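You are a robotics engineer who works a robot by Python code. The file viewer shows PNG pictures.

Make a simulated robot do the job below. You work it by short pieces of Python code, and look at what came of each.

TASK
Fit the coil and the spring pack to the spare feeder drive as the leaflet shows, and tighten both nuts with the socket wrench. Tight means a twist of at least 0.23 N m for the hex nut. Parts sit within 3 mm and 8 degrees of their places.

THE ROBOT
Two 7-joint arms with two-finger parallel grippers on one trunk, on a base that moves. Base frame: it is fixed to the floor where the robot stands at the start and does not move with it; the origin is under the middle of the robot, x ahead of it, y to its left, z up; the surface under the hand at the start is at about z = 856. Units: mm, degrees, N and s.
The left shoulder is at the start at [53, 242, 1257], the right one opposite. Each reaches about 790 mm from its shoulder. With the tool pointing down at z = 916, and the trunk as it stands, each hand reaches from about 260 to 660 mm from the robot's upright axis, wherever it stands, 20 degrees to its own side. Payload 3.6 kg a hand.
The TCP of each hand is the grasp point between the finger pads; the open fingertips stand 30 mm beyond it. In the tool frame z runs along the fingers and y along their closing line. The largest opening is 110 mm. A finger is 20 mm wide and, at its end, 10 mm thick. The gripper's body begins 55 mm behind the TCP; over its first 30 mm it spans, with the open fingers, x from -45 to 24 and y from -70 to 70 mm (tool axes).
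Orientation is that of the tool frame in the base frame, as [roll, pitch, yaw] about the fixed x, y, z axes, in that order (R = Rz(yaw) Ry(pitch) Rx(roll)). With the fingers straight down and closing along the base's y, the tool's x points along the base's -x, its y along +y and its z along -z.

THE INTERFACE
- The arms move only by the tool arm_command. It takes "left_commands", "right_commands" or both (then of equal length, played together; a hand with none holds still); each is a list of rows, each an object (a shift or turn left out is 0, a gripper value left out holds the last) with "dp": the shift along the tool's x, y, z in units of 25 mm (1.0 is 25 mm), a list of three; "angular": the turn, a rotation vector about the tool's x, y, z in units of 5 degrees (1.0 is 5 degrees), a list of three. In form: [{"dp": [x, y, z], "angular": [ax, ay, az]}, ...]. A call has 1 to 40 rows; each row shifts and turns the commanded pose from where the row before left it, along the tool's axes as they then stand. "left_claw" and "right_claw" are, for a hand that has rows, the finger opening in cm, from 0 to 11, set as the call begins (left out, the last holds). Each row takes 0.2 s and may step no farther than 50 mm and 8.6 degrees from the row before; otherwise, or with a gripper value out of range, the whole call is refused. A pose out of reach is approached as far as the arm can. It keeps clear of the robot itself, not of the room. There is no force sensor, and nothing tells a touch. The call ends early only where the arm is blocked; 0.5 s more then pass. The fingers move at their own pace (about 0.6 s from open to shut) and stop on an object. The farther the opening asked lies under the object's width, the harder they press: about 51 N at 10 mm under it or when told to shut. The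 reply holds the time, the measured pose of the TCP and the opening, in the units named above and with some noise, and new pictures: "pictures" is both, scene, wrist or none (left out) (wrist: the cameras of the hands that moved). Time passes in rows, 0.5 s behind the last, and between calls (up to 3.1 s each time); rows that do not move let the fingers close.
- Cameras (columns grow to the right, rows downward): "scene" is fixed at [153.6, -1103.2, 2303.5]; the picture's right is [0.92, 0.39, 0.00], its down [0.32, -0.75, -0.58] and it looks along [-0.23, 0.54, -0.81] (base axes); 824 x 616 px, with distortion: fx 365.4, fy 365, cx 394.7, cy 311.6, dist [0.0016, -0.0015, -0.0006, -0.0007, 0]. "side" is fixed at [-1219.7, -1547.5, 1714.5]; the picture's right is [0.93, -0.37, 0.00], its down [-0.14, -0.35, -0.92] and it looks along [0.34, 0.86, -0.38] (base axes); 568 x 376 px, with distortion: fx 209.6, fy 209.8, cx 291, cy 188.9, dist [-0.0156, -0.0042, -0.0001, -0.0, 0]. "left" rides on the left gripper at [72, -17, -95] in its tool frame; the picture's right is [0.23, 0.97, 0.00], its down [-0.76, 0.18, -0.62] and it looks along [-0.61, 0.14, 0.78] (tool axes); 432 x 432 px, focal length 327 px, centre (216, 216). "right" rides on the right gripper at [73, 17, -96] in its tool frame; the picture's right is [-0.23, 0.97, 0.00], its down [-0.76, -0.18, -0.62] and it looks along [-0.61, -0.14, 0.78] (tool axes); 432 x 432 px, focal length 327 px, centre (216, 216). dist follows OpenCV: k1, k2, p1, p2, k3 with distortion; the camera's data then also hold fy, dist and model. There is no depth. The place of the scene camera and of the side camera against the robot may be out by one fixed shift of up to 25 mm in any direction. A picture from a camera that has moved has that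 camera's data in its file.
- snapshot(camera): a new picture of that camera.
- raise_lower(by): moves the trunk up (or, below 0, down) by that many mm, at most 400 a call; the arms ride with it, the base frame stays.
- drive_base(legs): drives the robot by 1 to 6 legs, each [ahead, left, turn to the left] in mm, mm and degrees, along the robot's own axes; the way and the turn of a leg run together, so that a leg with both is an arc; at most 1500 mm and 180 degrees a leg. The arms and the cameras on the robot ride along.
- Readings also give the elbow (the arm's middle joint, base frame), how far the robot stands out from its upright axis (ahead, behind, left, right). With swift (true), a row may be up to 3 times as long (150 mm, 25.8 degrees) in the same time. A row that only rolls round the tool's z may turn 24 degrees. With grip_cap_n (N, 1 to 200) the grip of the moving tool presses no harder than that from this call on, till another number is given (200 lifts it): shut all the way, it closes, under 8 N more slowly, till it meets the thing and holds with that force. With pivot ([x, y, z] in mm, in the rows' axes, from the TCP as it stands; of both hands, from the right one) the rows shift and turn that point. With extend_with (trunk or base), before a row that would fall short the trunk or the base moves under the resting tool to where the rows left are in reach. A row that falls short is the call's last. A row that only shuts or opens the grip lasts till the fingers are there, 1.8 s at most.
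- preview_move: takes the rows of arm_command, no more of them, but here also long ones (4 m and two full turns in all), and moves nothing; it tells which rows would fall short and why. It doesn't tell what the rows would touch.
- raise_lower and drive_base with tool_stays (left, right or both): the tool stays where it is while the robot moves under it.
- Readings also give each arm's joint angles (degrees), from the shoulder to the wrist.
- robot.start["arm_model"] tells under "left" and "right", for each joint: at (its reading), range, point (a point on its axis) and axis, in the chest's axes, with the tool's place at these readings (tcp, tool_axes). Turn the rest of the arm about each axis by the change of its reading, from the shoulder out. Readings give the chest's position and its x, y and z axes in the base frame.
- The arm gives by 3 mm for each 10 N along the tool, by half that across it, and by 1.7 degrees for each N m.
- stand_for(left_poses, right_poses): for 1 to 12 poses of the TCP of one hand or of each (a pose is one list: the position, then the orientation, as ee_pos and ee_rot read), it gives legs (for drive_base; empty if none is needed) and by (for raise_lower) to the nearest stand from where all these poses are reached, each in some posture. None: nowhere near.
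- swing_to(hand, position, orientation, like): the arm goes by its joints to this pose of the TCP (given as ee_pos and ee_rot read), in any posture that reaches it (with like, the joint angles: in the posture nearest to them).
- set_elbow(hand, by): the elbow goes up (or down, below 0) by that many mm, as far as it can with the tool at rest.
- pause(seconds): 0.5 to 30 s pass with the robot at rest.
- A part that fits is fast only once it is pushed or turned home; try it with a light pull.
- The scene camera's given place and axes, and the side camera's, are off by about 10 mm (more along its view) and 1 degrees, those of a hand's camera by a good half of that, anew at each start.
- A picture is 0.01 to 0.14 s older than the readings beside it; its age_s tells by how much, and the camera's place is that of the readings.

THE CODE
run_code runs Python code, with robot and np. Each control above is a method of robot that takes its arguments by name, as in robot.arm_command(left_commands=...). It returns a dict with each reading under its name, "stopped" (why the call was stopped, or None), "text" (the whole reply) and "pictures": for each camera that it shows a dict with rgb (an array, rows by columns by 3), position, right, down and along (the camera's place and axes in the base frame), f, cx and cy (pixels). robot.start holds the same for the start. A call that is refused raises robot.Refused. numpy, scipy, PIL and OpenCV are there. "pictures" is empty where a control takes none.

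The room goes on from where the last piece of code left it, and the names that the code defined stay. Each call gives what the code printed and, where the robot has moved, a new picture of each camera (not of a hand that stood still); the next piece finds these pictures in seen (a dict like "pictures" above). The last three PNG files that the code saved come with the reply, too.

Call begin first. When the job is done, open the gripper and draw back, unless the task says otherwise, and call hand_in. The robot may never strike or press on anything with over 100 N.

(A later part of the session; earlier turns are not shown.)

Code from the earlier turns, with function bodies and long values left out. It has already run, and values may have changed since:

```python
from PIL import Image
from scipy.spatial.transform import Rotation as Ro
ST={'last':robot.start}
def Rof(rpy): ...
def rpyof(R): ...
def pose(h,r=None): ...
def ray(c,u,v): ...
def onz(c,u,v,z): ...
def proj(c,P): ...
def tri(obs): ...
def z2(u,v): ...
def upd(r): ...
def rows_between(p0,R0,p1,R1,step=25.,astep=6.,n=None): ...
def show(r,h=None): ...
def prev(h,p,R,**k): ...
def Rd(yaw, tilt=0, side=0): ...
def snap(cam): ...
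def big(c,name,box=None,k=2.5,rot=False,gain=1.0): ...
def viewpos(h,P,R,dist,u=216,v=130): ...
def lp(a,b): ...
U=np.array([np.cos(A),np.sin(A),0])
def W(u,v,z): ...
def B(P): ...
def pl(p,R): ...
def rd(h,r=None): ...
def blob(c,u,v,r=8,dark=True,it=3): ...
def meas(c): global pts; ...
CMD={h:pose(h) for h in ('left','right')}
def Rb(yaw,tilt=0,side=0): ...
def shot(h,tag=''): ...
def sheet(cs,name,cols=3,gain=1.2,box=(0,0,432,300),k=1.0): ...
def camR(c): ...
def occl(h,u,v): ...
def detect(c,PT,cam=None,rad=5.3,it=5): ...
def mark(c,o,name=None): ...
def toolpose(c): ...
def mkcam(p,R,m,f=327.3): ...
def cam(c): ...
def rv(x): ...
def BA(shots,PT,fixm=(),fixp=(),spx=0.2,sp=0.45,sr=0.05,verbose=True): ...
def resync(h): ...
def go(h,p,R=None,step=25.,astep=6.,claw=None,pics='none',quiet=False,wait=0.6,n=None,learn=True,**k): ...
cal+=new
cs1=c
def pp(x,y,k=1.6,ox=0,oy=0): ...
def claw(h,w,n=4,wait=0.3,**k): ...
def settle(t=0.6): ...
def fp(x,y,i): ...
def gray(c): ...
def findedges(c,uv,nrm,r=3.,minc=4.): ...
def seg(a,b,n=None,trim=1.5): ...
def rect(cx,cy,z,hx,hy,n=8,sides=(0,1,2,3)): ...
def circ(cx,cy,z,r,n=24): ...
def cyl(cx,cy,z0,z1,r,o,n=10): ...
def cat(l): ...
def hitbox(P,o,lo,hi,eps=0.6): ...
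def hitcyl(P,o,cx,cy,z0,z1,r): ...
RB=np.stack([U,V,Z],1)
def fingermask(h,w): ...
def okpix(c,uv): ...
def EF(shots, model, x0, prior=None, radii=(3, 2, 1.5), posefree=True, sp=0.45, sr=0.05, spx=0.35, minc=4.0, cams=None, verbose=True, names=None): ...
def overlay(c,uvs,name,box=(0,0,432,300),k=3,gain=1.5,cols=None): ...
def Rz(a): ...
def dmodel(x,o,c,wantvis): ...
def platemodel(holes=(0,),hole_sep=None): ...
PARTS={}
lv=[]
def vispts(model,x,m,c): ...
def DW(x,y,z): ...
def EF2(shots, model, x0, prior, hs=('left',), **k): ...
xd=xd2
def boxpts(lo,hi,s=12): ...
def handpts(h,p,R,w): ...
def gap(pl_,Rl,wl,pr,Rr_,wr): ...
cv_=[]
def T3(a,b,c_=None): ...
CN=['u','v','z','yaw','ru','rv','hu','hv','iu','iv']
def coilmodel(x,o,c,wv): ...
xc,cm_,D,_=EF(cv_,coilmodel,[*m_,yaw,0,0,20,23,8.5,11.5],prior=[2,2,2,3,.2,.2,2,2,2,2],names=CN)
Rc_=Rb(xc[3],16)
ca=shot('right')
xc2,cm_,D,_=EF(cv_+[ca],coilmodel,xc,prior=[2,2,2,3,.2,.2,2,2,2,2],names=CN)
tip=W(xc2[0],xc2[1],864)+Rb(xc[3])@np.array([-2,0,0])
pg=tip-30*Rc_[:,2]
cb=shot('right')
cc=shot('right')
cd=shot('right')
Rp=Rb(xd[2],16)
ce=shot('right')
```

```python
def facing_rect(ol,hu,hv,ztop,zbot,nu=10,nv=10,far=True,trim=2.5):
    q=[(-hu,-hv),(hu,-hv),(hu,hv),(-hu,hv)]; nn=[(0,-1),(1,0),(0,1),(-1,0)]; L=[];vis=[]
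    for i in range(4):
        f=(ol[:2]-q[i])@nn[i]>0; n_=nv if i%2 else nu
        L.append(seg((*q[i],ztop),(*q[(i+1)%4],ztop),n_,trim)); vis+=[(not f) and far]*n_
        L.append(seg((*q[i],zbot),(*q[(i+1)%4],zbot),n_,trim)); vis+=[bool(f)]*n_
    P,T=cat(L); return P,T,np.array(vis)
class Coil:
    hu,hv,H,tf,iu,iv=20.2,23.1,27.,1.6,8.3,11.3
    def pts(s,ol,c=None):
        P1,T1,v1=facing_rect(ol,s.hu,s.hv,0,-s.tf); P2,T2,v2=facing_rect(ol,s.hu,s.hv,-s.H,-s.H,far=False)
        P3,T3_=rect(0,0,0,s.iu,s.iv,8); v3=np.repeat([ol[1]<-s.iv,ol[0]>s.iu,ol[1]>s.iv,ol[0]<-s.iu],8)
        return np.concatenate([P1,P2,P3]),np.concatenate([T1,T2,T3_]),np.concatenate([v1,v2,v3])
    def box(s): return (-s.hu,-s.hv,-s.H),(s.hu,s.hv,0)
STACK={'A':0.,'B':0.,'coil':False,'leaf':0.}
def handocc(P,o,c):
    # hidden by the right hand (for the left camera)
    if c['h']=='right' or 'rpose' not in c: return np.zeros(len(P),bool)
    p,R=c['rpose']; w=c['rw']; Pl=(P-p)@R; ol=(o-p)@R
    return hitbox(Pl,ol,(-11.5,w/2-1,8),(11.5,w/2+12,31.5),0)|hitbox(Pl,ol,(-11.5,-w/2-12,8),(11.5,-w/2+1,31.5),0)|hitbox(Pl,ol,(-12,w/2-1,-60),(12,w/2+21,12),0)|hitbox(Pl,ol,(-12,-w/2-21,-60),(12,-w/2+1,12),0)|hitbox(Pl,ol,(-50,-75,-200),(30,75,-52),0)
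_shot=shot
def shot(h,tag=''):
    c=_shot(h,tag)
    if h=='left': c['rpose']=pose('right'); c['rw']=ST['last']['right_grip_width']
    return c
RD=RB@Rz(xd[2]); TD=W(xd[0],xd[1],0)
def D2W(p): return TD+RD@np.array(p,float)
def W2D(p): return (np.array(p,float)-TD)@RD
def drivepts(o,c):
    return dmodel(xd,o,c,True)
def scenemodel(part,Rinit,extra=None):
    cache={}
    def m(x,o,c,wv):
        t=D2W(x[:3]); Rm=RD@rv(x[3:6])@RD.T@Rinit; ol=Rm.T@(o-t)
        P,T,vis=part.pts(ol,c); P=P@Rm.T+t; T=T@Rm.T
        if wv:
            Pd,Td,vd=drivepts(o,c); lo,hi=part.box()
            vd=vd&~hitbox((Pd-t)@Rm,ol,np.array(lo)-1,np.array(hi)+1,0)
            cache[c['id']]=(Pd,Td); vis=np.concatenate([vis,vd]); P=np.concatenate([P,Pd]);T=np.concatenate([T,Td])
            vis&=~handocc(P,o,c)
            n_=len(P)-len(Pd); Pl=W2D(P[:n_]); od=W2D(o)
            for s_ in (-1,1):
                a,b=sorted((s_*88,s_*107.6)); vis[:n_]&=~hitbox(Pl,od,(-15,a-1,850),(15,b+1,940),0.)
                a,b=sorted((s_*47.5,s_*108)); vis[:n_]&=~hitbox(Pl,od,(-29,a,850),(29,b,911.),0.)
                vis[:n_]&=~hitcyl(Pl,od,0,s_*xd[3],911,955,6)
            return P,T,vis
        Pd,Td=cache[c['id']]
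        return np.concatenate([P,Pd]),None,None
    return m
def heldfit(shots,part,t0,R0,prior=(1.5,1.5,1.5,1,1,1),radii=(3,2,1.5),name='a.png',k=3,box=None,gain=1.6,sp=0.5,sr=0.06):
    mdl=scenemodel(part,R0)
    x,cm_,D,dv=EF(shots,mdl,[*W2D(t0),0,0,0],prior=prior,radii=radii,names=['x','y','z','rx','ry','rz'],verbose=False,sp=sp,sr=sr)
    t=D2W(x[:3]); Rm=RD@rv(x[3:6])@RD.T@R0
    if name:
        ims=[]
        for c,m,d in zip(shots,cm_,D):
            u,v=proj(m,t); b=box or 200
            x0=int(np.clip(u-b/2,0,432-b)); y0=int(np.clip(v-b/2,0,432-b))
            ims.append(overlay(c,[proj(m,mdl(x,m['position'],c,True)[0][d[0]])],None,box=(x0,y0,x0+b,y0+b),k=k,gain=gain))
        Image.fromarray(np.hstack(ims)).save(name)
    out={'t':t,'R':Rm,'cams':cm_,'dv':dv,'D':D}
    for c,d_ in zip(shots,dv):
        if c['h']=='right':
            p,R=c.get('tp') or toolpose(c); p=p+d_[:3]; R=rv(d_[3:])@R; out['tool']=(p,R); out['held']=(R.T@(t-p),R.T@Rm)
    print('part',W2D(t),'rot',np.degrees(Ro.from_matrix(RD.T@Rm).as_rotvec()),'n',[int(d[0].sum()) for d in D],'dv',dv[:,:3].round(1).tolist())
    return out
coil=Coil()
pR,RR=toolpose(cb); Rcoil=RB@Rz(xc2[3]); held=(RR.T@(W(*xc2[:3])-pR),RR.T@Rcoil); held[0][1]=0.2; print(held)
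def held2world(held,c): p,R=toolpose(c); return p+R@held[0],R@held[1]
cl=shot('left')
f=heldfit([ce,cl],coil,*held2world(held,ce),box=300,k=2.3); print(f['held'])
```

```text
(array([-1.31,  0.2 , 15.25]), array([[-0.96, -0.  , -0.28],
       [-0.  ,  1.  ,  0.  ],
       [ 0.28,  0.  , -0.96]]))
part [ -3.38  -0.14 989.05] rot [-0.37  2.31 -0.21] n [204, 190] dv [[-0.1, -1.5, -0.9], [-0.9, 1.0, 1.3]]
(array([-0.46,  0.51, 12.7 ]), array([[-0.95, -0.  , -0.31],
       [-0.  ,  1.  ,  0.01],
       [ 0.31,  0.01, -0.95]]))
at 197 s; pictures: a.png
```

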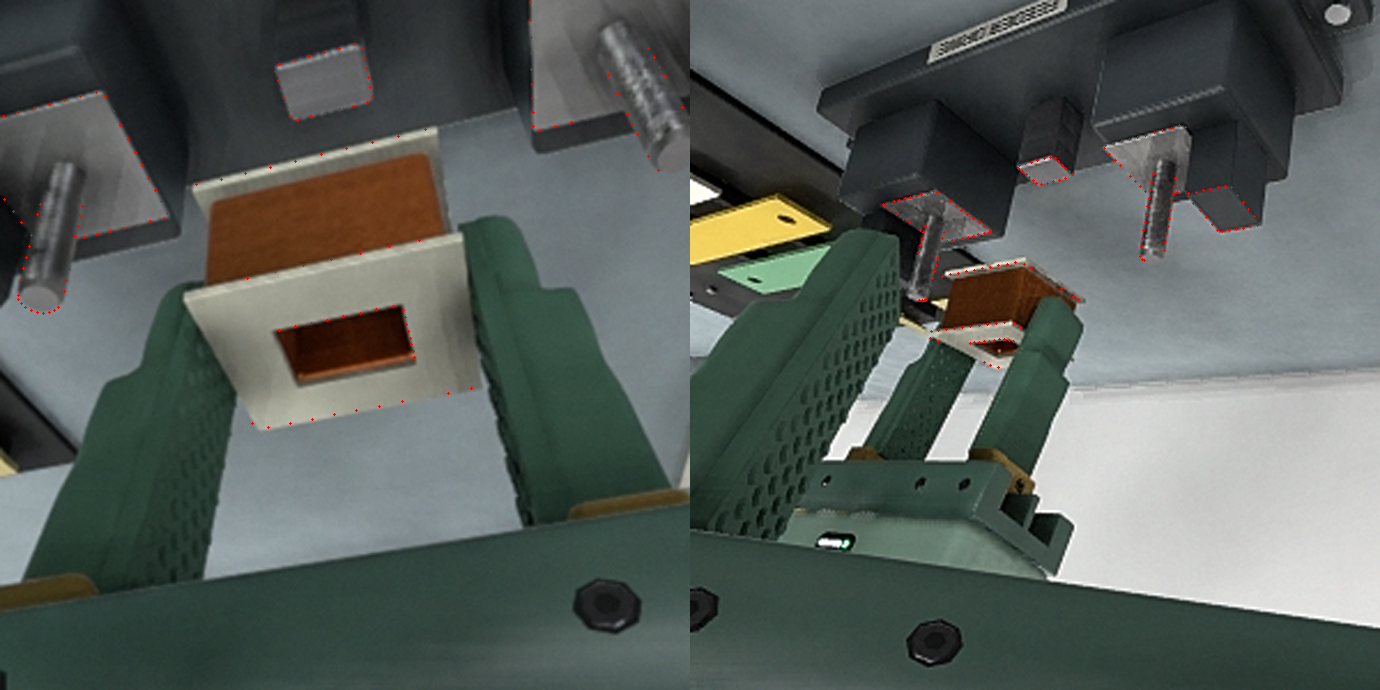

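```python
def coilmodel2(x,o,c,wv):
    k=Coil(); u,v,z,yaw,k.hu,k.hv,k.iu,k.iv,k.H,k.tf=x
    Rm=RB@Rz(yaw); t=W(u,v,z); P,T,vis=k.pts(Rm.T@(o-t)); return P@Rm.T+t,T@Rm.T,vis
cs_=cv_+[ca,cb]
x,cm_,D,dv=EF(cs_,coilmodel2,[*xc2[:4],20.2,23.1,8.3,11.3,27,1.6],prior=[2,2,2,2,1,1,1,1,3,1],names='u v z yaw hu hv iu iv H tf'.split(),radii=(4,3,2,1.5)); print(dv)
xc3=x
overlay(cb,[vispts(coilmodel2,x,cm_[-1],cb),D[-1][1]],'a.png',box=(135,85,290,235),k=6,gain=1.2)
coil.hu,coil.hv,coil.iu,coil.iv,coil.H,coil.tf=x[4:]
pR,RR=toolpose(cb); pR=pR+dv[-1][:3]; held=(RR.T@(W(*x[:3])-pR),RR.T@RB@Rz(x[3])); print(held); held[0][1]=0.2
f=heldfit([ce,cl],coil,*held2world(held,ce),box=150,k=4.6,name='b.png'); print(f['held'])
```

```text
n [58, 58, 76, 66, 60] med px 0.08
u=778.77(0.38)  v=-556.45(0.23)  z=879.58(0.64)  yaw=-18.72(0.08)  hu=20.05(0.07)  hv=23.04(0.07)  iu=8.30(0.08)  iv=11.37(0.06)  H=28.56(0.25)  tf=1.63(0.17)
[[ 0.01 -0.18  0.05 -0.02 -0.01  0.  ]
 [-0.17  0.18 -0.15 -0.   -0.   -0.  ]
 [ 0.2  -0.05  0.07 -0.   -0.02  0.  ]
 [ 0.17 -0.24  0.48 -0.01 -0.01 -0.  ]
 [-0.21  0.31 -0.5   0.03  0.03 -0.  ]]
(array([-2.11, -0.61, 14.21]), array([[-0.96, -0.  , -0.28],
       [-0.  ,  1.  ,  0.  ],
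       [ 0.28,  0.  , -0.96]]))
part [ -2.73  -0.5  988.85] rot [0.84 0.84 0.47] n [203, 189] dv [[-0.3, -1.7, -0.8], [-0.4, 0.6, 0.7]]
(array([-1.05,  0.36, 13.29]), array([[-0.96,  0.  , -0.29],
       [ 0.01,  1.  , -0.01],
       [ 0.29, -0.01, -0.96]]))
at 197 s; pictures: a.png, b.png
```

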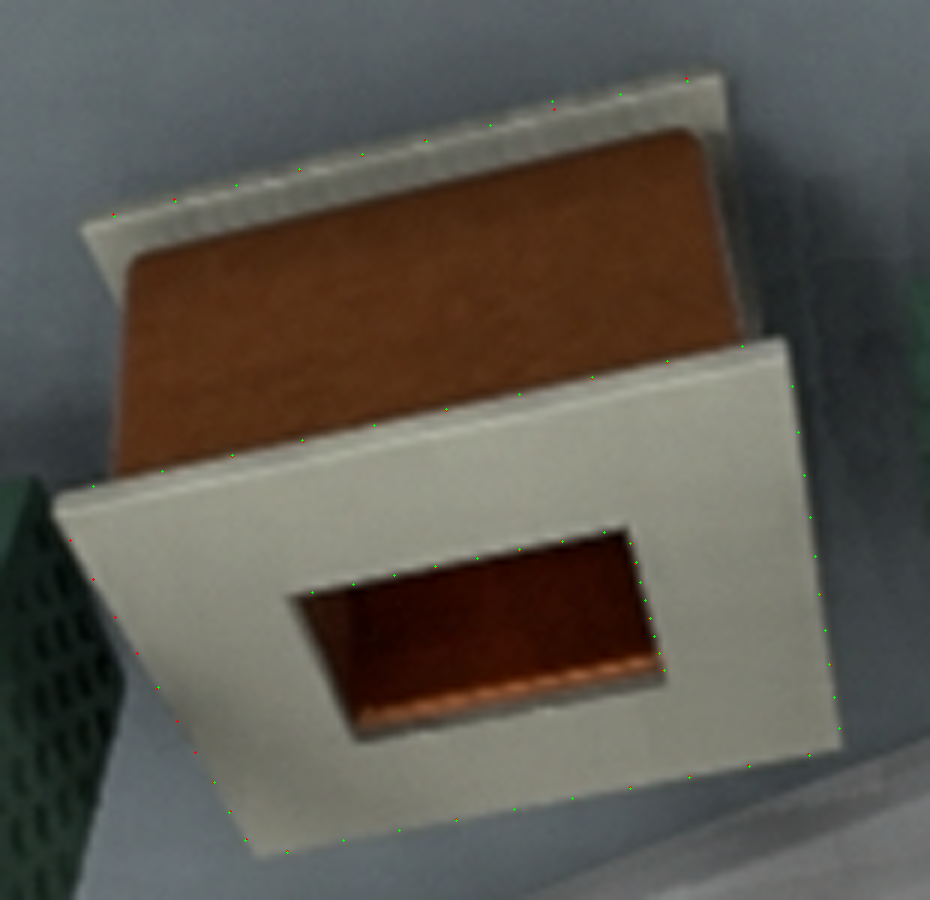

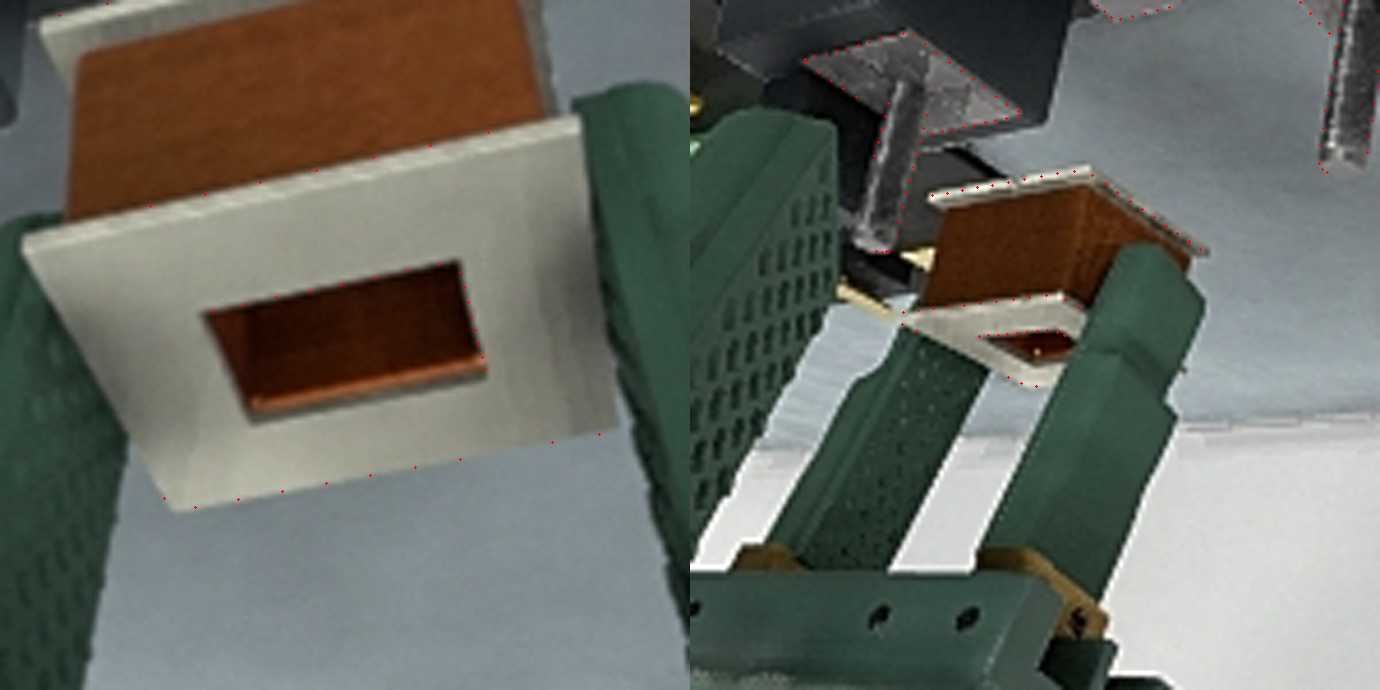

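```python
def Rdrv(yaw=0): return RD@Rz(yaw)
def toolfor(held,t,R): Rt=R@held[1].T; return t-Rt@held[0],Rt
f=heldfit([ce,cl],coil,*held2world(held,ce),prior=(1,1,1,.3,.3,.3),name=None); held=f['held']; print(held)
p,R=toolfor(held,D2W([0,0,899.1+4+28.5]),RD); print(B(p),rpyof(R))
go('right',p+[0,0,20],R,step=15)
go('right',p,R,step=8)
for yaw,tilt,dist in [(-50,38,290),(-60,38,290),(-60,35,270),(-45,35,310)]:
    Rl=Rb(yaw,tilt); pl_=viewpos('left',D2W([0,0,915]),Rl,dist,v=115); print(B(pl_),gap(pl_,Rl,110,p,R,46),gap(pl_,Rl,110,p+[0,0,60],R,52))
```

```text
part [ -2.72  -0.49 988.83] rot [0.52 0.82 0.17] n [203, 189] dv [[-0.3, -1.7, -0.7], [-0.4, 0.6, 0.7]]
(array([-1.07,  0.36, 13.31]), array([[-0.96,  0.  , -0.29],
       [ 0.  ,  1.  , -0.  ],
       [ 0.29, -0.  , -0.96]]))
[452.34  33.62 944.04] [-179.79   16.8   157.38]
right B [452.91  35.05 964.5 ] err [0.57 1.43 0.46] rerr [-0.27 -0.3   0.04] w 45.5 q [66, 2, -100, 86, 81, -103, 147]
right B [451.91  34.85 943.4 ] err [-0.43  1.22 -0.64] rerr [-0.08 -0.2   0.2 ] w 45.5 q [64, 1, -101, 83, 78, -101, 145]
[ 366.9   130.63 1033.97] 5.0265249706244575 12.148319789061757
[ 385.06  144.85 1033.97] 17.682023083803465 32.10786687087939
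[ 397.94  125.84 1029.53] 6.10905384219611 4.9485502073166865
[ 350.51  128.36 1051.91] 6.1023601256490245 9.220629637811284
at 200 s; pictures: scene, right, side
```

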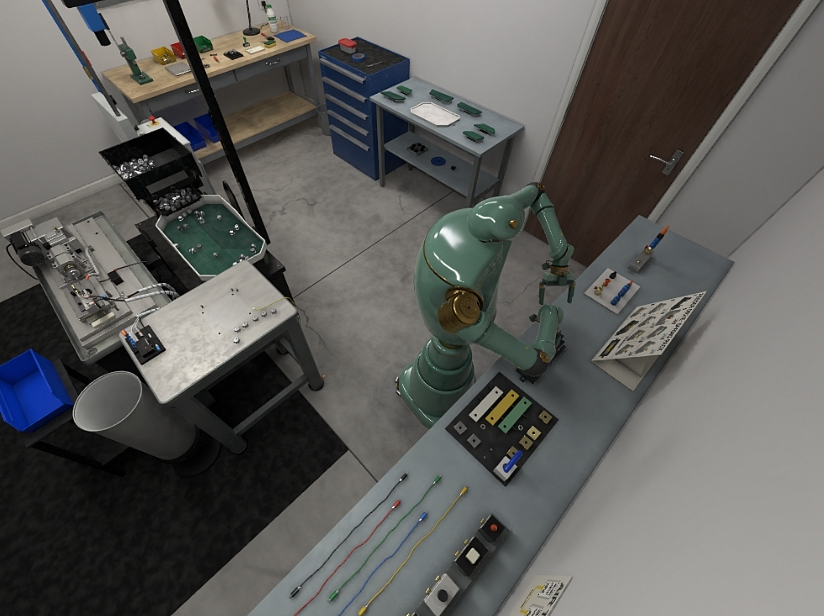

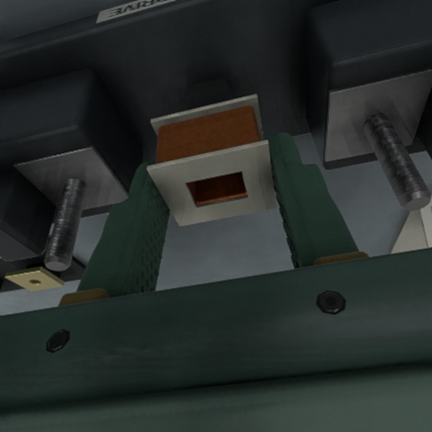

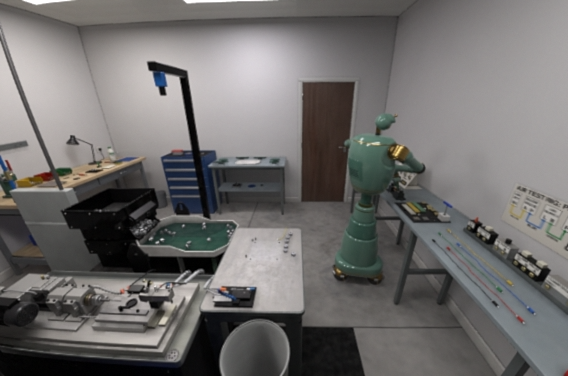

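```python
def both(): return [shot('right'),shot('left')]
ss=both(); f=heldfit(ss,coil,*held2world(held,ss[0]),prior=(1,1,1,.3,.3,.3),box=260,k=2.7); print(f['held'][0])
f1=heldfit(ss[:1],coil,*held2world(held,ss[0]),prior=(1,1,1,.3,.3,.3),name=None)
f2=heldfit(ss[1:],coil,*held2world(held,ss[0]),prior=(1,1,1,.3,.3,.3),name=None)
```

```text
part [  0.05  -0.19 931.89] rot [-0.27 -0.    0.16] n [145, 125] dv [[-0.1, -1.2, -0.0], [-0.3, 0.1, 0.2]]
[-1.19  0.38 13.62]
part [ -0.3   -0.22 932.33] rot [-0.07 -0.08  0.34] n [144] dv [[-0.1, -1.2, 0.0]]
part [ -1.89   2.68 933.32] rot [-0.1   0.05  0.11] n [133] dv [[-0.2, 0.0, 0.1]]
at 200 s; pictures: a.png
```

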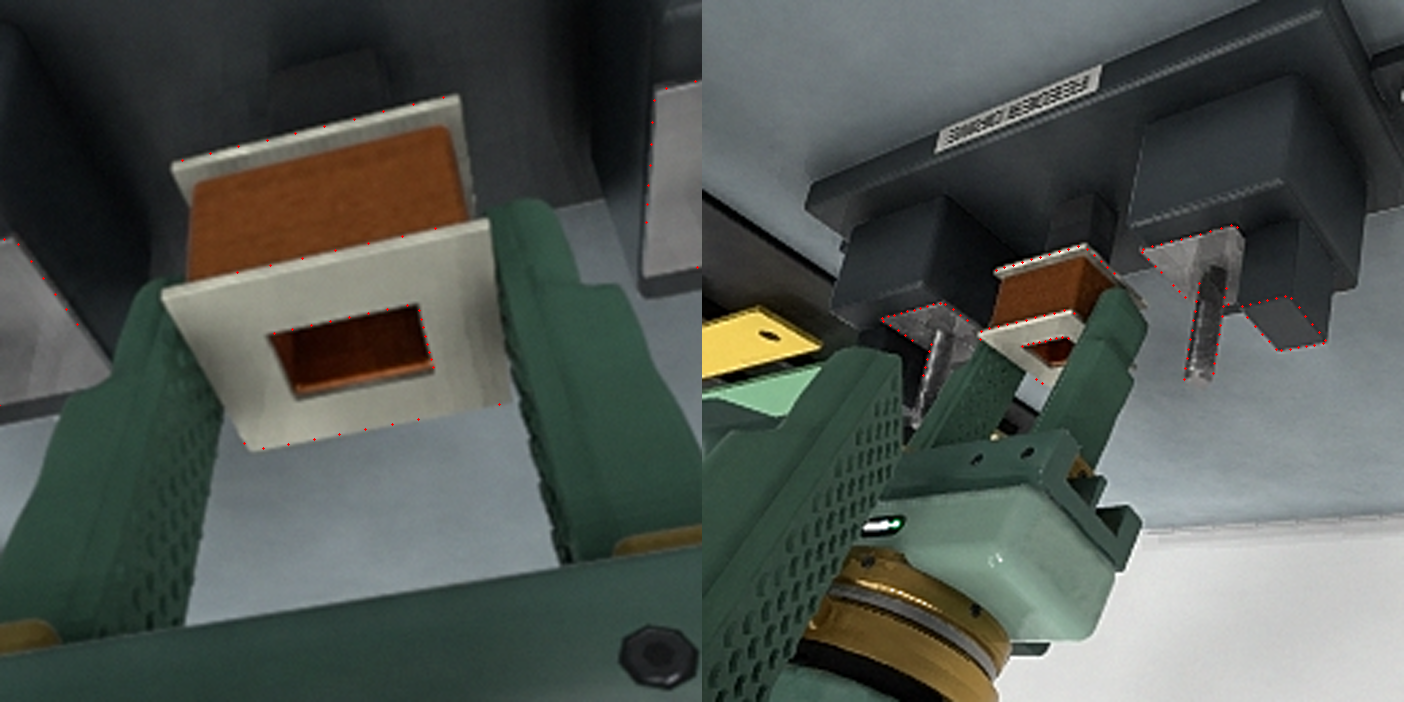

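```python
m=cam(lv[5]); top=onz(m,*(pp(768,270,5)+[0,60]),910.5); o,d=ray(m,*(pp(808,72,5)+[0,60])); s_=((top-o)[:2]@d[:2])/(d[:2]@d[:2]); print('ped corner',W2D(top),'base top',(o+s_*d)[2])
held=f['held']
def rel(h,d,**k):
    k.setdefault('learn',False); return go(h,CMD[h][0]+RD@np.array(d,float),**k)
rel('right',[0,0.1,-7],step=2)
ss=both(); f=heldfit(ss,coil,*held2world(held,ss[0]),prior=(1,1,1,.3,.3,.3),box=260,k=2.7); print(f['held'][0])
```

```text
ped corner [-30.43 -45.96 910.5 ] base top 870.260805309694
right B [451.91  34.85 937.7 ] err [-0.39  1.    0.73] rerr [-0.07 -0.08  0.08] w 45.5 q [63, 1, -101, 82, 76, -100, 144]
part [ -0.88  -0.12 924.73] rot [-0.21  0.23  0.2 ] n [133, 128] dv [[-0.5, -1.0, 0.1], [-0.3, 0.2, 0.1]]
[-1.2   0.37 13.65]
at 202 s; pictures: scene, right, side, a.png
```

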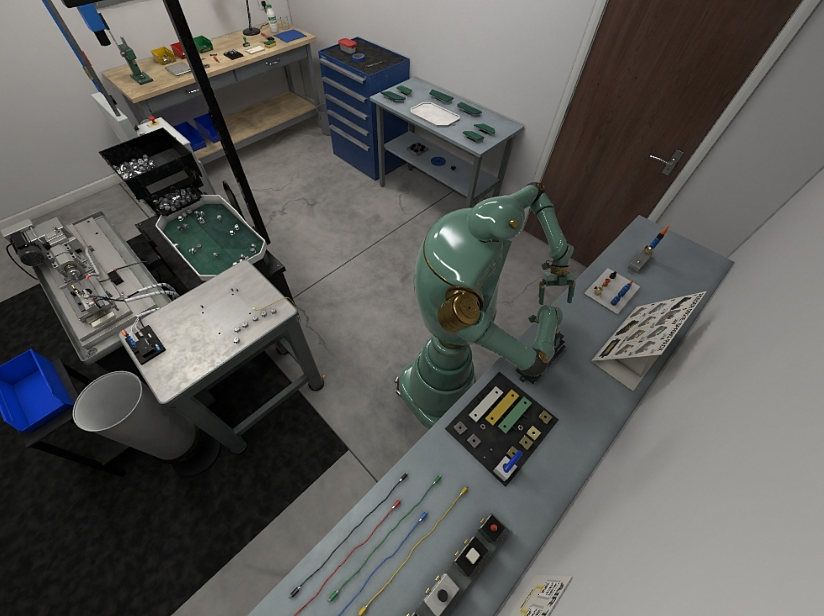

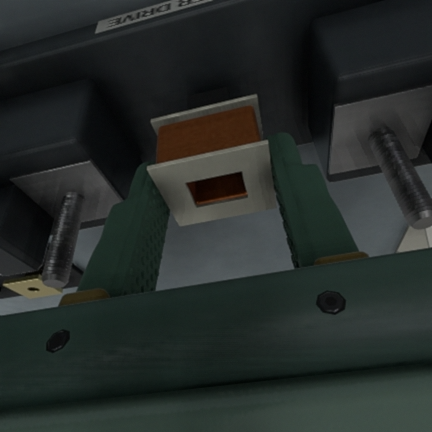

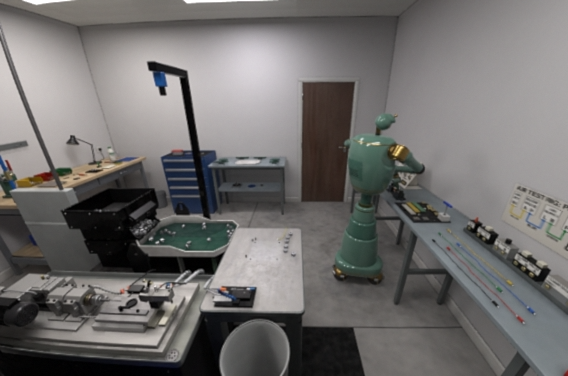

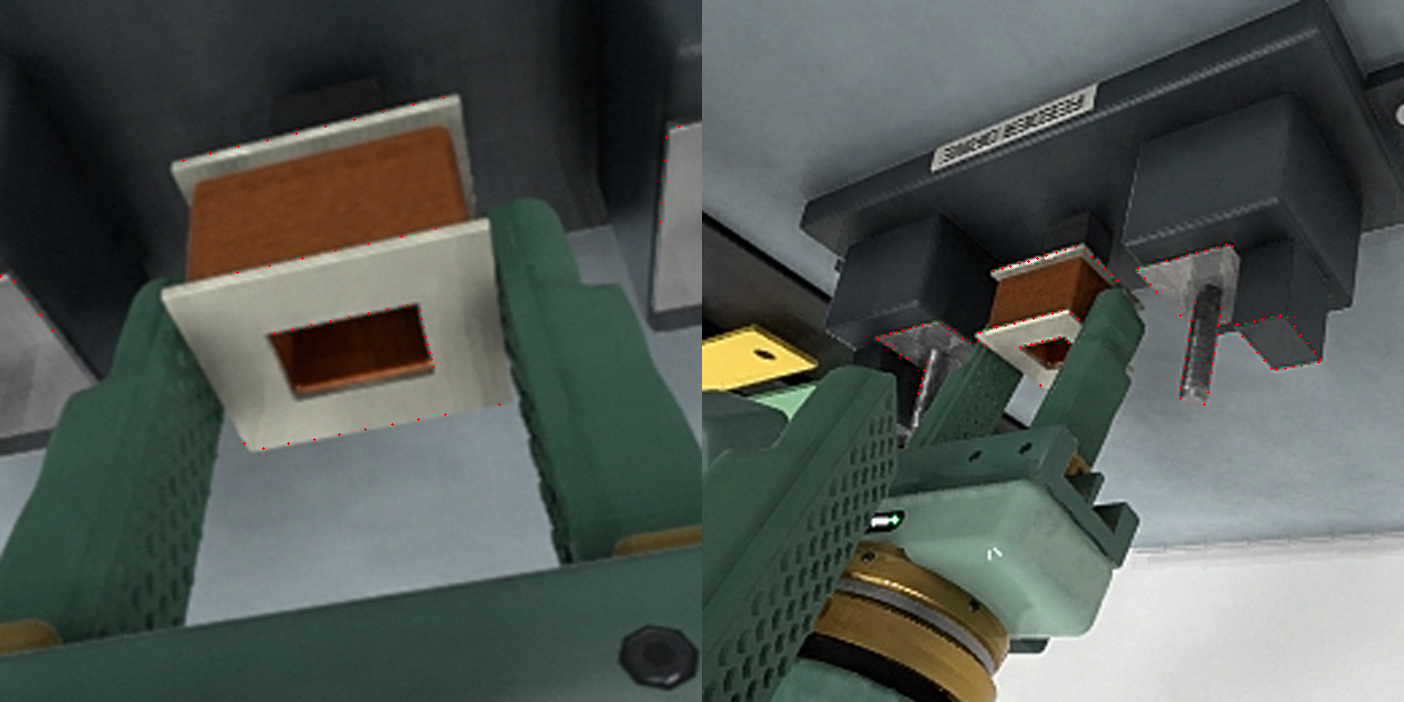

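```python
rel('right',[0.7,0,-12],step=3)
ss=both(); f=heldfit(ss,coil,*held2world(held,ss[0]),prior=(1,1,1,.3,.3,.3),name=None); print(f['held'][0])
if W2D(f['t'])[2]<914.2:
    rel('right',[-0.5*W2D(f['t'])[0],-0.5*W2D(f['t'])[1],-13],step=3)
    ss=both(); f=heldfit(ss,coil,*held2world(held,ss[0]),prior=(1,1,1,.3,.3,.3),box=260,k=2.7); print(f['held'][0])
```

```text
right B [451.68  34.1  926.5 ] err [-1.31  0.25  1.53] rerr [0.02 0.02 0.1 ] w 45.5 q [62, 0, -102, 80, 75, -98, 143]
part [ -0.67   0.14 913.28] rot [-0.09  0.24  0.27] n [105, 121] dv [[-0.4, -0.6, -0.6], [-1.0, -0.4, 0.6]]
[-0.98  0.36 13.22]
right B [451.13  33.86 913.1 ] err [-2.2   0.08  1.13] rerr [0.12 0.02 0.03] w 45.5 q [60, 0, -102, 78, 73, -96, 141]
part [ -0.84   0.16 900.64] rot [0.03 0.21 0.13] n [81, 116] dv [[-0.1, 0.2, -0.1], [-0.7, -0.6, 0.4]]
[-1.1   0.49 13.49]
at 206 s; pictures: scene, right, side, a.png
```

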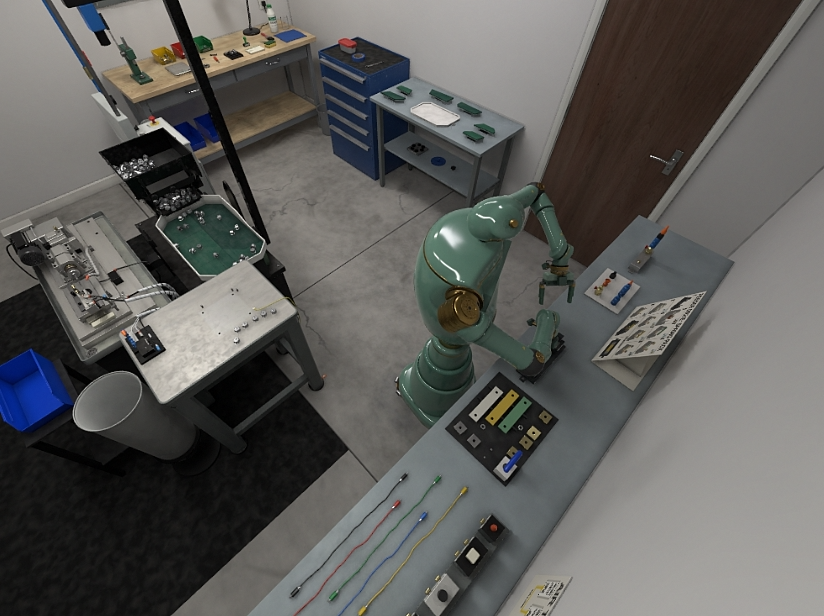

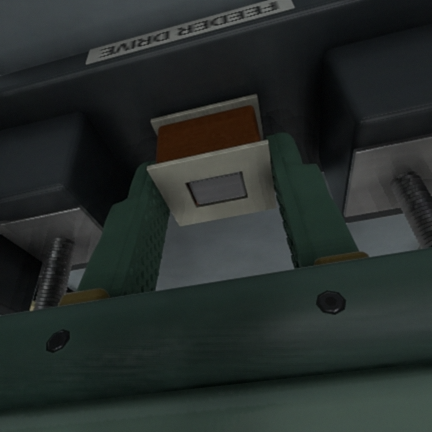

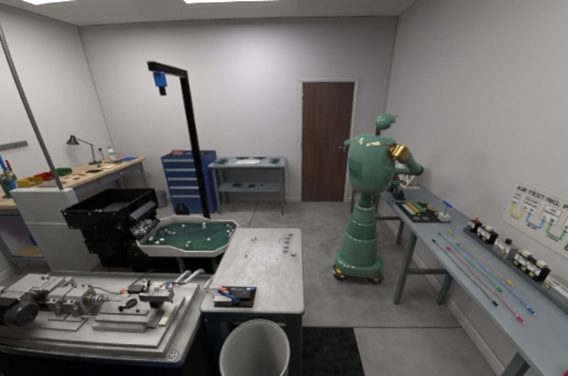

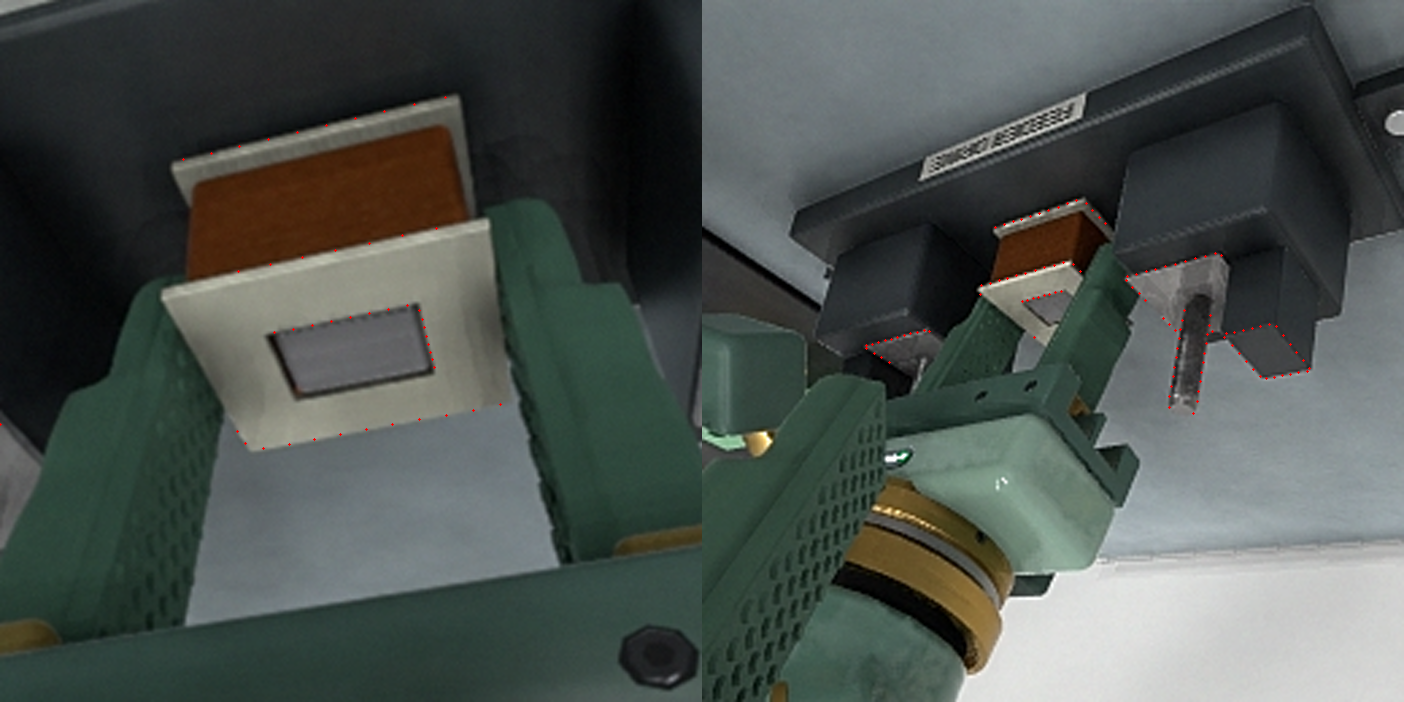

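```python
zprev=W2D(f['t'])[2]
for i in range(4):
    rel('right',[0,0,-2.2],step=1.2,quiet=True)
    ss=both(); f=heldfit(ss,coil,*held2world(held,ss[0]),prior=(1,1,1,.3,.3,.3),box=260,k=2.7); z=W2D(f['t'])[2]
    print('dz',z-zprev,f['held'][0])
    if z-zprev>-1.0: break
    zprev=z
print(ST['last']['text'])
```

```text
part [ -1.03   0.27 898.53] rot [0.04 0.17 0.13] n [77, 118] dv [[0.4, -0.6, -0.4], [-0.9, -0.5, 0.5]]
dz -2.1113441508458664 [-1.06  0.57 13.35]
part [ -0.79   0.25 896.77] rot [0.19 0.18 0.18] n [98, 126] dv [[-0.2, -0.6, 0.4], [-0.9, -0.5, 0.5]]
dz -1.7618506468672877 [-1.11  0.6  13.46]
part [ -0.81   0.22 896.73] rot [0.26 0.22 0.18] n [98, 125] dv [[-0.3, -0.5, 0.4], [-0.5, -0.2, -1.1]]
dz -0.033960772401087524 [-1.11  0.57 13.47]
time_s: 209.4
left_ee_pos: [396.3, 38.8, 1059.3]
left_ee_rot: [179.9, 35.1, 117.0]
left_grip_width: 109.9
left_joint angles: [54.2, 73.2, -78.7, 127.4, 84.6, -48.9, 2.7]
left_elbow: [171.6, 351.8, 1288.5]
right_ee_pos: [430.1, -144.8, 908.1]
right_ee_rot: [179.9, 16.6, 157.4]
right_grip_width: 45.5
right_joint angles: [59.8, 0.0, -101.9, 77.6, 72.1, -94.6, 140.4]
right_elbow: [331.8, -394.3, 1186.2]
trunk travel left (down, up): [-473.0, 290.0]
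robot x, y, heading: [39.7, -182.1, 0.1]
stands out: [426.0, 317.0, 600.0, 298.0]
chest position: [51.9, -180.5, 1359.4]
chest axes: [[0.9993, -0.0019, -0.0367], [0.0019, 1.0, -0.0003], [0.0367, 0.0002, 0.9993]]
at 209 s; pictures: scene, right, side, a.png
```

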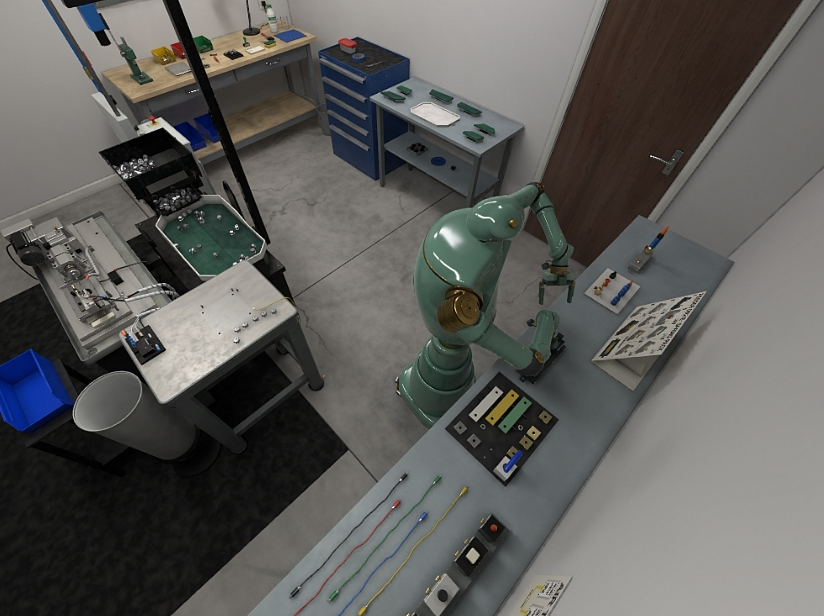

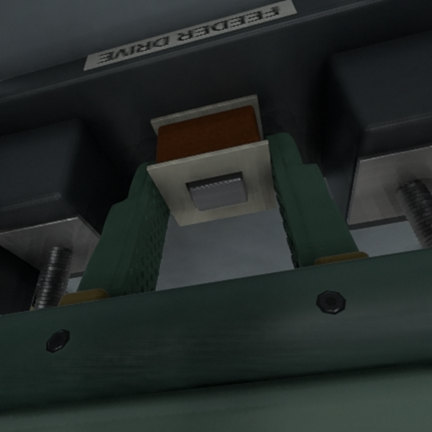

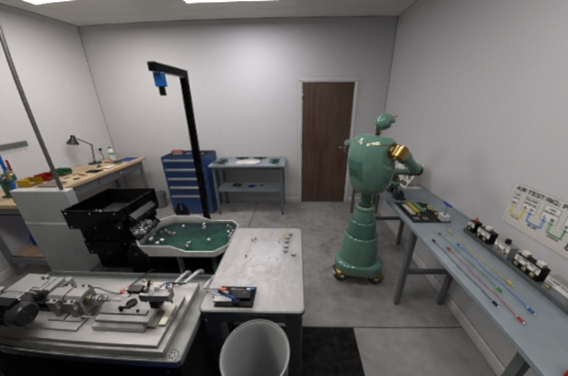

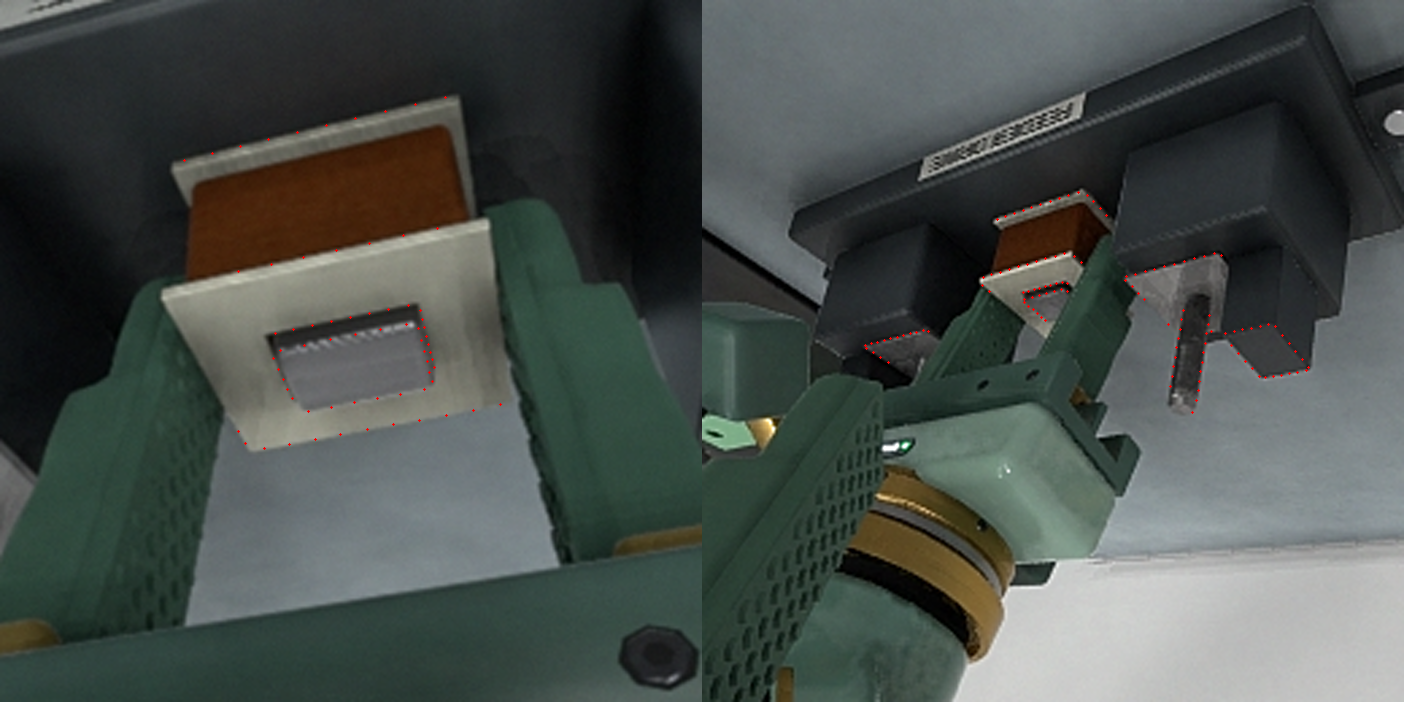

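```python
rel('right',[0,0,-3.5],step=1.2)
ss=both(); f=heldfit(ss,coil,*held2world(held,ss[0]),prior=(1,1,1,.3,.3,.3),name=None); print(f['held'][0])
rel('right',[-0.6,0,5.3],step=2)
claw('right',54,n=5,grip_cap_n=200)
rel('right',[0,0,25],step=6)
rel('right',[0,0,85],step=20,learn=True)
c=shot('right'); big(c,'a.png',box=(0,0,432,260),k=3,gain=1.5)
```

```text
right B [452.58  34.8  907.8 ] err [-0.76  1.02  5.93] rerr [ 0.21  0.02 -0.04] w 45.4 q [60, 0, -102, 77, 72, -95, 140]
part [ -0.64   0.25 896.59] rot [0.18 0.57 0.14] n [94, 126] dv [[-0.5, -0.8, 0.6], [-0.3, -0.6, 0.1]]
[-1.15  0.55 13.33]
right B [452.58  34.8  907.8 ] err [-0.16  1.02  0.63] rerr [ 0.21  0.02 -0.14] w 45.4 q [60, 0, -102, 78, 72, -95, 141]
right width 53.4 None
right B [451.88  34.4  933.7 ] err [-0.85  0.62  1.53] rerr [ 0.21  0.02 -0.14] w 53.4 q [62, 1, -100, 82, 75, -99, 143]
right B [ 453.75   34.1  1018.  ] err [1.01 0.32 0.83] rerr [0.31 0.12 0.19] w 53.4 q [71, 3, -97, 93, 89, -111, 152]
at 219 s; pictures: scene, right, side, a.png
```

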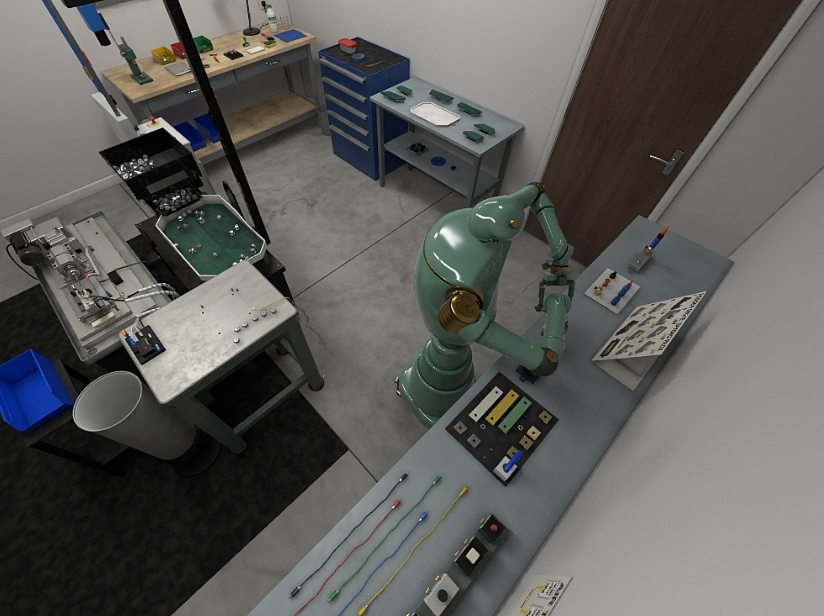

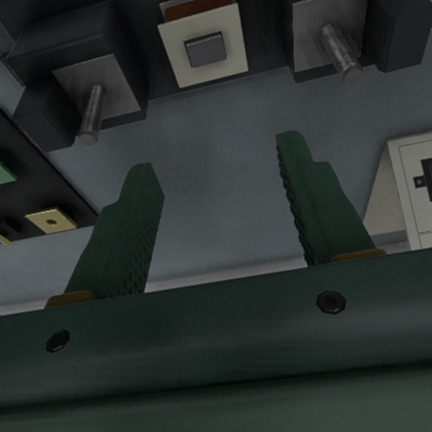

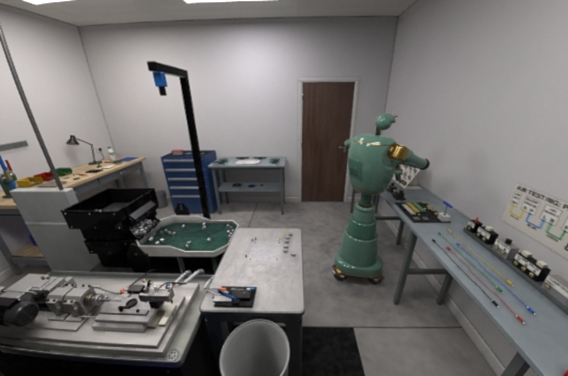

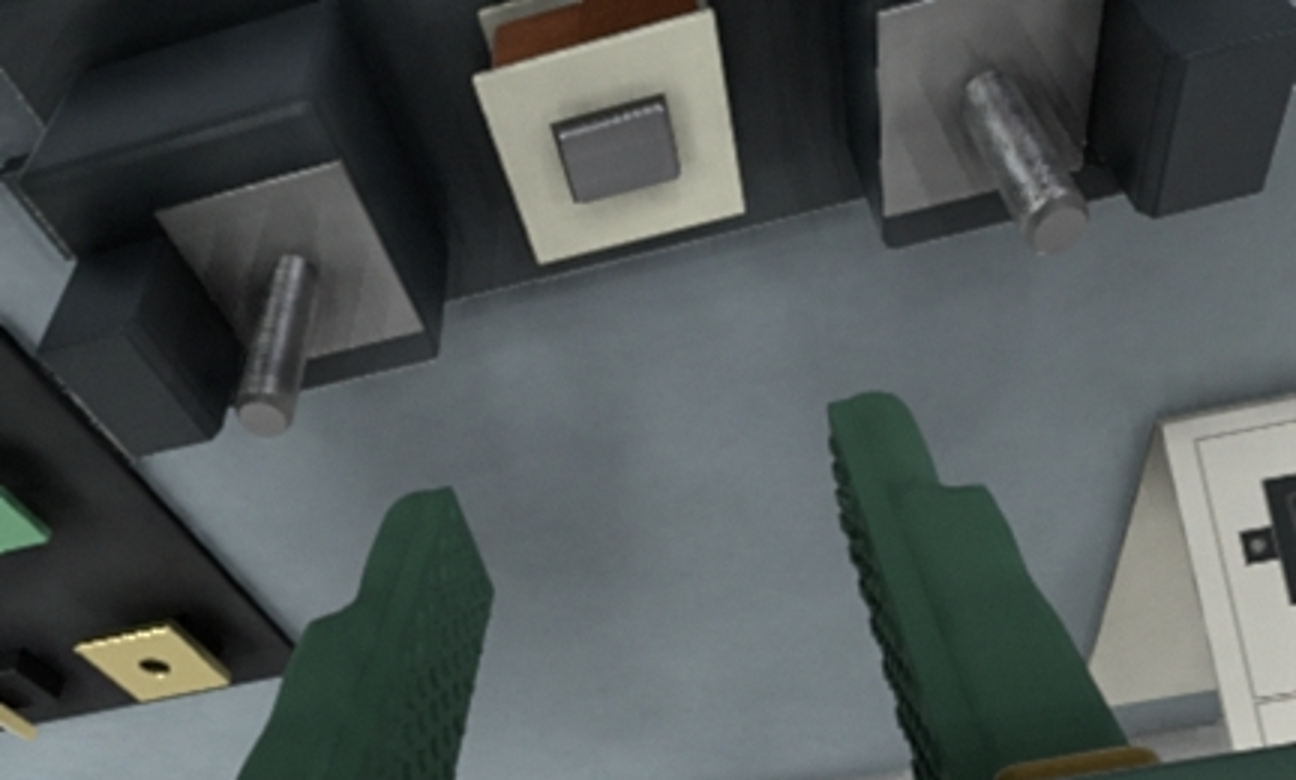

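```python
class Plate:
    def __init__(s,hv,th,holes,hu=19.2,rh=5.1): s.hu,s.hv,s.th,s.holes,s.rh=hu,hv,th,holes,rh; s.useb=False
    def pts(s,ol,c=None):
        q=[(-s.hu,-s.hv),(s.hu,-s.hv),(s.hu,s.hv),(-s.hu,s.hv)]; nn=[(0,-1),(1,0),(0,1),(-1,0)]; L=[];vis=[]
        for i in range(4):
            n_=36 if (s.hv>30 and i%2) else 12; fa=(ol[:2]-q[i])@nn[i]
            L.append(seg((*q[i],0),(*q[(i+1)%4],0),n_,2.)); vis+=[bool(fa<0 or fa*s.th/np.linalg.norm(ol)**2*327>2.5 or fa*s.th/np.linalg.norm(ol)**2*327<0.7)]*n_
        for hy in s.holes:
            Pc,Tc=circ(0,hy,0,s.rh,32); L.append((Pc,Tc)); vis+=list(((Pc[:,:2]-[0,hy])@(ol[:2]-[0,hy]))>0)
        P,T=cat(L); return P,T,np.array(vis)
    def box(s): return (-s.hu,-s.hv,-s.th),(s.hu,s.hv,0)
leaf=Plate(87.1,3.,(-67.85,67.85)); shim=Plate(19.2,4.,(0,)); clamp=Plate(19.1,10.,(0,),hu=19.1)
RREL=np.array([[0,-1,0],[-1,0,0],[0,0,-1.]])
def partpose(k):
    x=PARTS[k]; tl=x[4] if k=='s2' else 0
    return W(*x[:3]),RB@Rz(x[3])@rv(np.array([tl,0,0]))
def relfit(c,part,t0,R0,prior=(.4,.4,.25,.15,.15,.4),name=None,radii=(3,2,1.5),box=260,k=2.7,gain=1.2):
    def m(x,o,c,wv):
        t=t0+RB@x[:3]; Rm=RB@rv(x[3:6])@RB.T@R0; P,T,vis=part.pts(Rm.T@(o-t),c); return P@Rm.T+t,T@Rm.T,vis
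    x,cm_,D,dv=EF([c],m,np.zeros(6),prior=prior,verbose=False,radii=radii)
    t=t0+RB@x[:3]; Rm=RB@rv(x[3:6])@RB.T@R0; p,R=toolpose(c); p=p+dv[0][:3]; R=rv(dv[0][3:])@R
    if name:
        u,v=proj(cm_[0],t); b=box; x0=int(np.clip(u-b/2,0,432-b)); y0=int(np.clip(v-b/2,0,432-b))
        overlay(c,[proj(cm_[0],m(x,cm_[0]['position'],c,1)[0][D[0][0]])],name,box=(x0,y0,x0+b,y0+b),k=k,gain=gain)
    return (R.T@(t-p),R.T@Rm),int(D[0][0].sum())
def relerr(held,want):
    # shift and turn of the tool (tool axes) that would make held equal want
    Rr=held[1]@want[1].T; return held[0]-Rr@want[0],np.degrees(Ro.from_matrix(Rr).as_rotvec())
def servo_pick(part,t,R,want,name='a.png',tol=0.45,it=3,**k):
    for i in range(it+1):
        c=shot('right'); h,n_=relfit(c,part,t,R,name=name,**k); d,a=relerr(h,want); print('  in tool',h[0],'need',d,a,'n',n_)
        if (np.abs(d[:2]).max()<tol and abs(d[2])<0.8 and abs(a[2])<0.5) or i==it: return h
        p0,R0=CMD['right']; a[:2]=0; go('right',p0+R0@d,R0@rv(a),quiet=True,learn=False)
go('right',W(470,-60,1030),Rb(45,8))
t,R=partpose('g'); want=(np.array([-12,0,24.6]),RREL.T.copy()); hover=(want[0]+[0,0,22],want[1])
p,Rt=toolfor(want,t,R); print(B(p),rpyof(Rt))
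go('right',p+[0,0,110],Rt,claw=4.25)
go('right',p+[0,0,22],Rt,step=15)
h=servo_pick(leaf,t,R,hover,box=400,k=2.5)
for cc_ in (cal[4],cal[5],cal[6],cs1):
    m=cam(cc_); u,v=proj(m,W(569,-282,865)); b=blob(cc_,u,v,r=int(8*327/((W(569,-282,865)-m['position'])@m['along'])),it=4); cc_['obs']['n1']=b[:2]
print('nut1',B(tri([(cam(cc_),*cc_['obs']['n1']) for cc_ in (cal[4],cal[5],cal[6],cs1)])[0]))
```

```text
right B [ 469.74  -60.9  1031.1 ] err [-0.26 -0.9   1.1 ] rerr [ 0.14 -0.14 -0.1 ] w 53.4 q [69, 26, -92, 112, 90, -101, 97]
[ 527.11 -271.46  895.92] [-180.      0.   -112.57]
right B [ 525.27 -273.61 1005.8 ] err [-1.84 -2.15 -0.12] rerr [ 0.1   0.2  -0.13] w 42.5 q [64, 63, -89, 121, 93, -91, 21]
right B [ 526.77 -272.54  917.4 ] err [-0.34 -1.08 -0.52] rerr [ 0.1   0.2  -0.13] w 42.5 q [53, 56, -91, 109, 80, -79, 14]
  in tool [-12.65  -0.89  45.72] need [-0.41 -0.79 -0.82] [ 0.15 -0.29 -0.15] n 92
  in tool [-11.72   0.26  47.1 ] need [0.57 0.44 0.57] [ 0.26 -0.36 -0.15] n 92
  in tool [-12.32   0.01  46.26] need [-0.06  0.29 -0.27] [ 0.25 -0.32  0.34] n 92
nut1 [ 572.67 -283.    862.75]
at 229 s; pictures: scene, right, side, a.png
```

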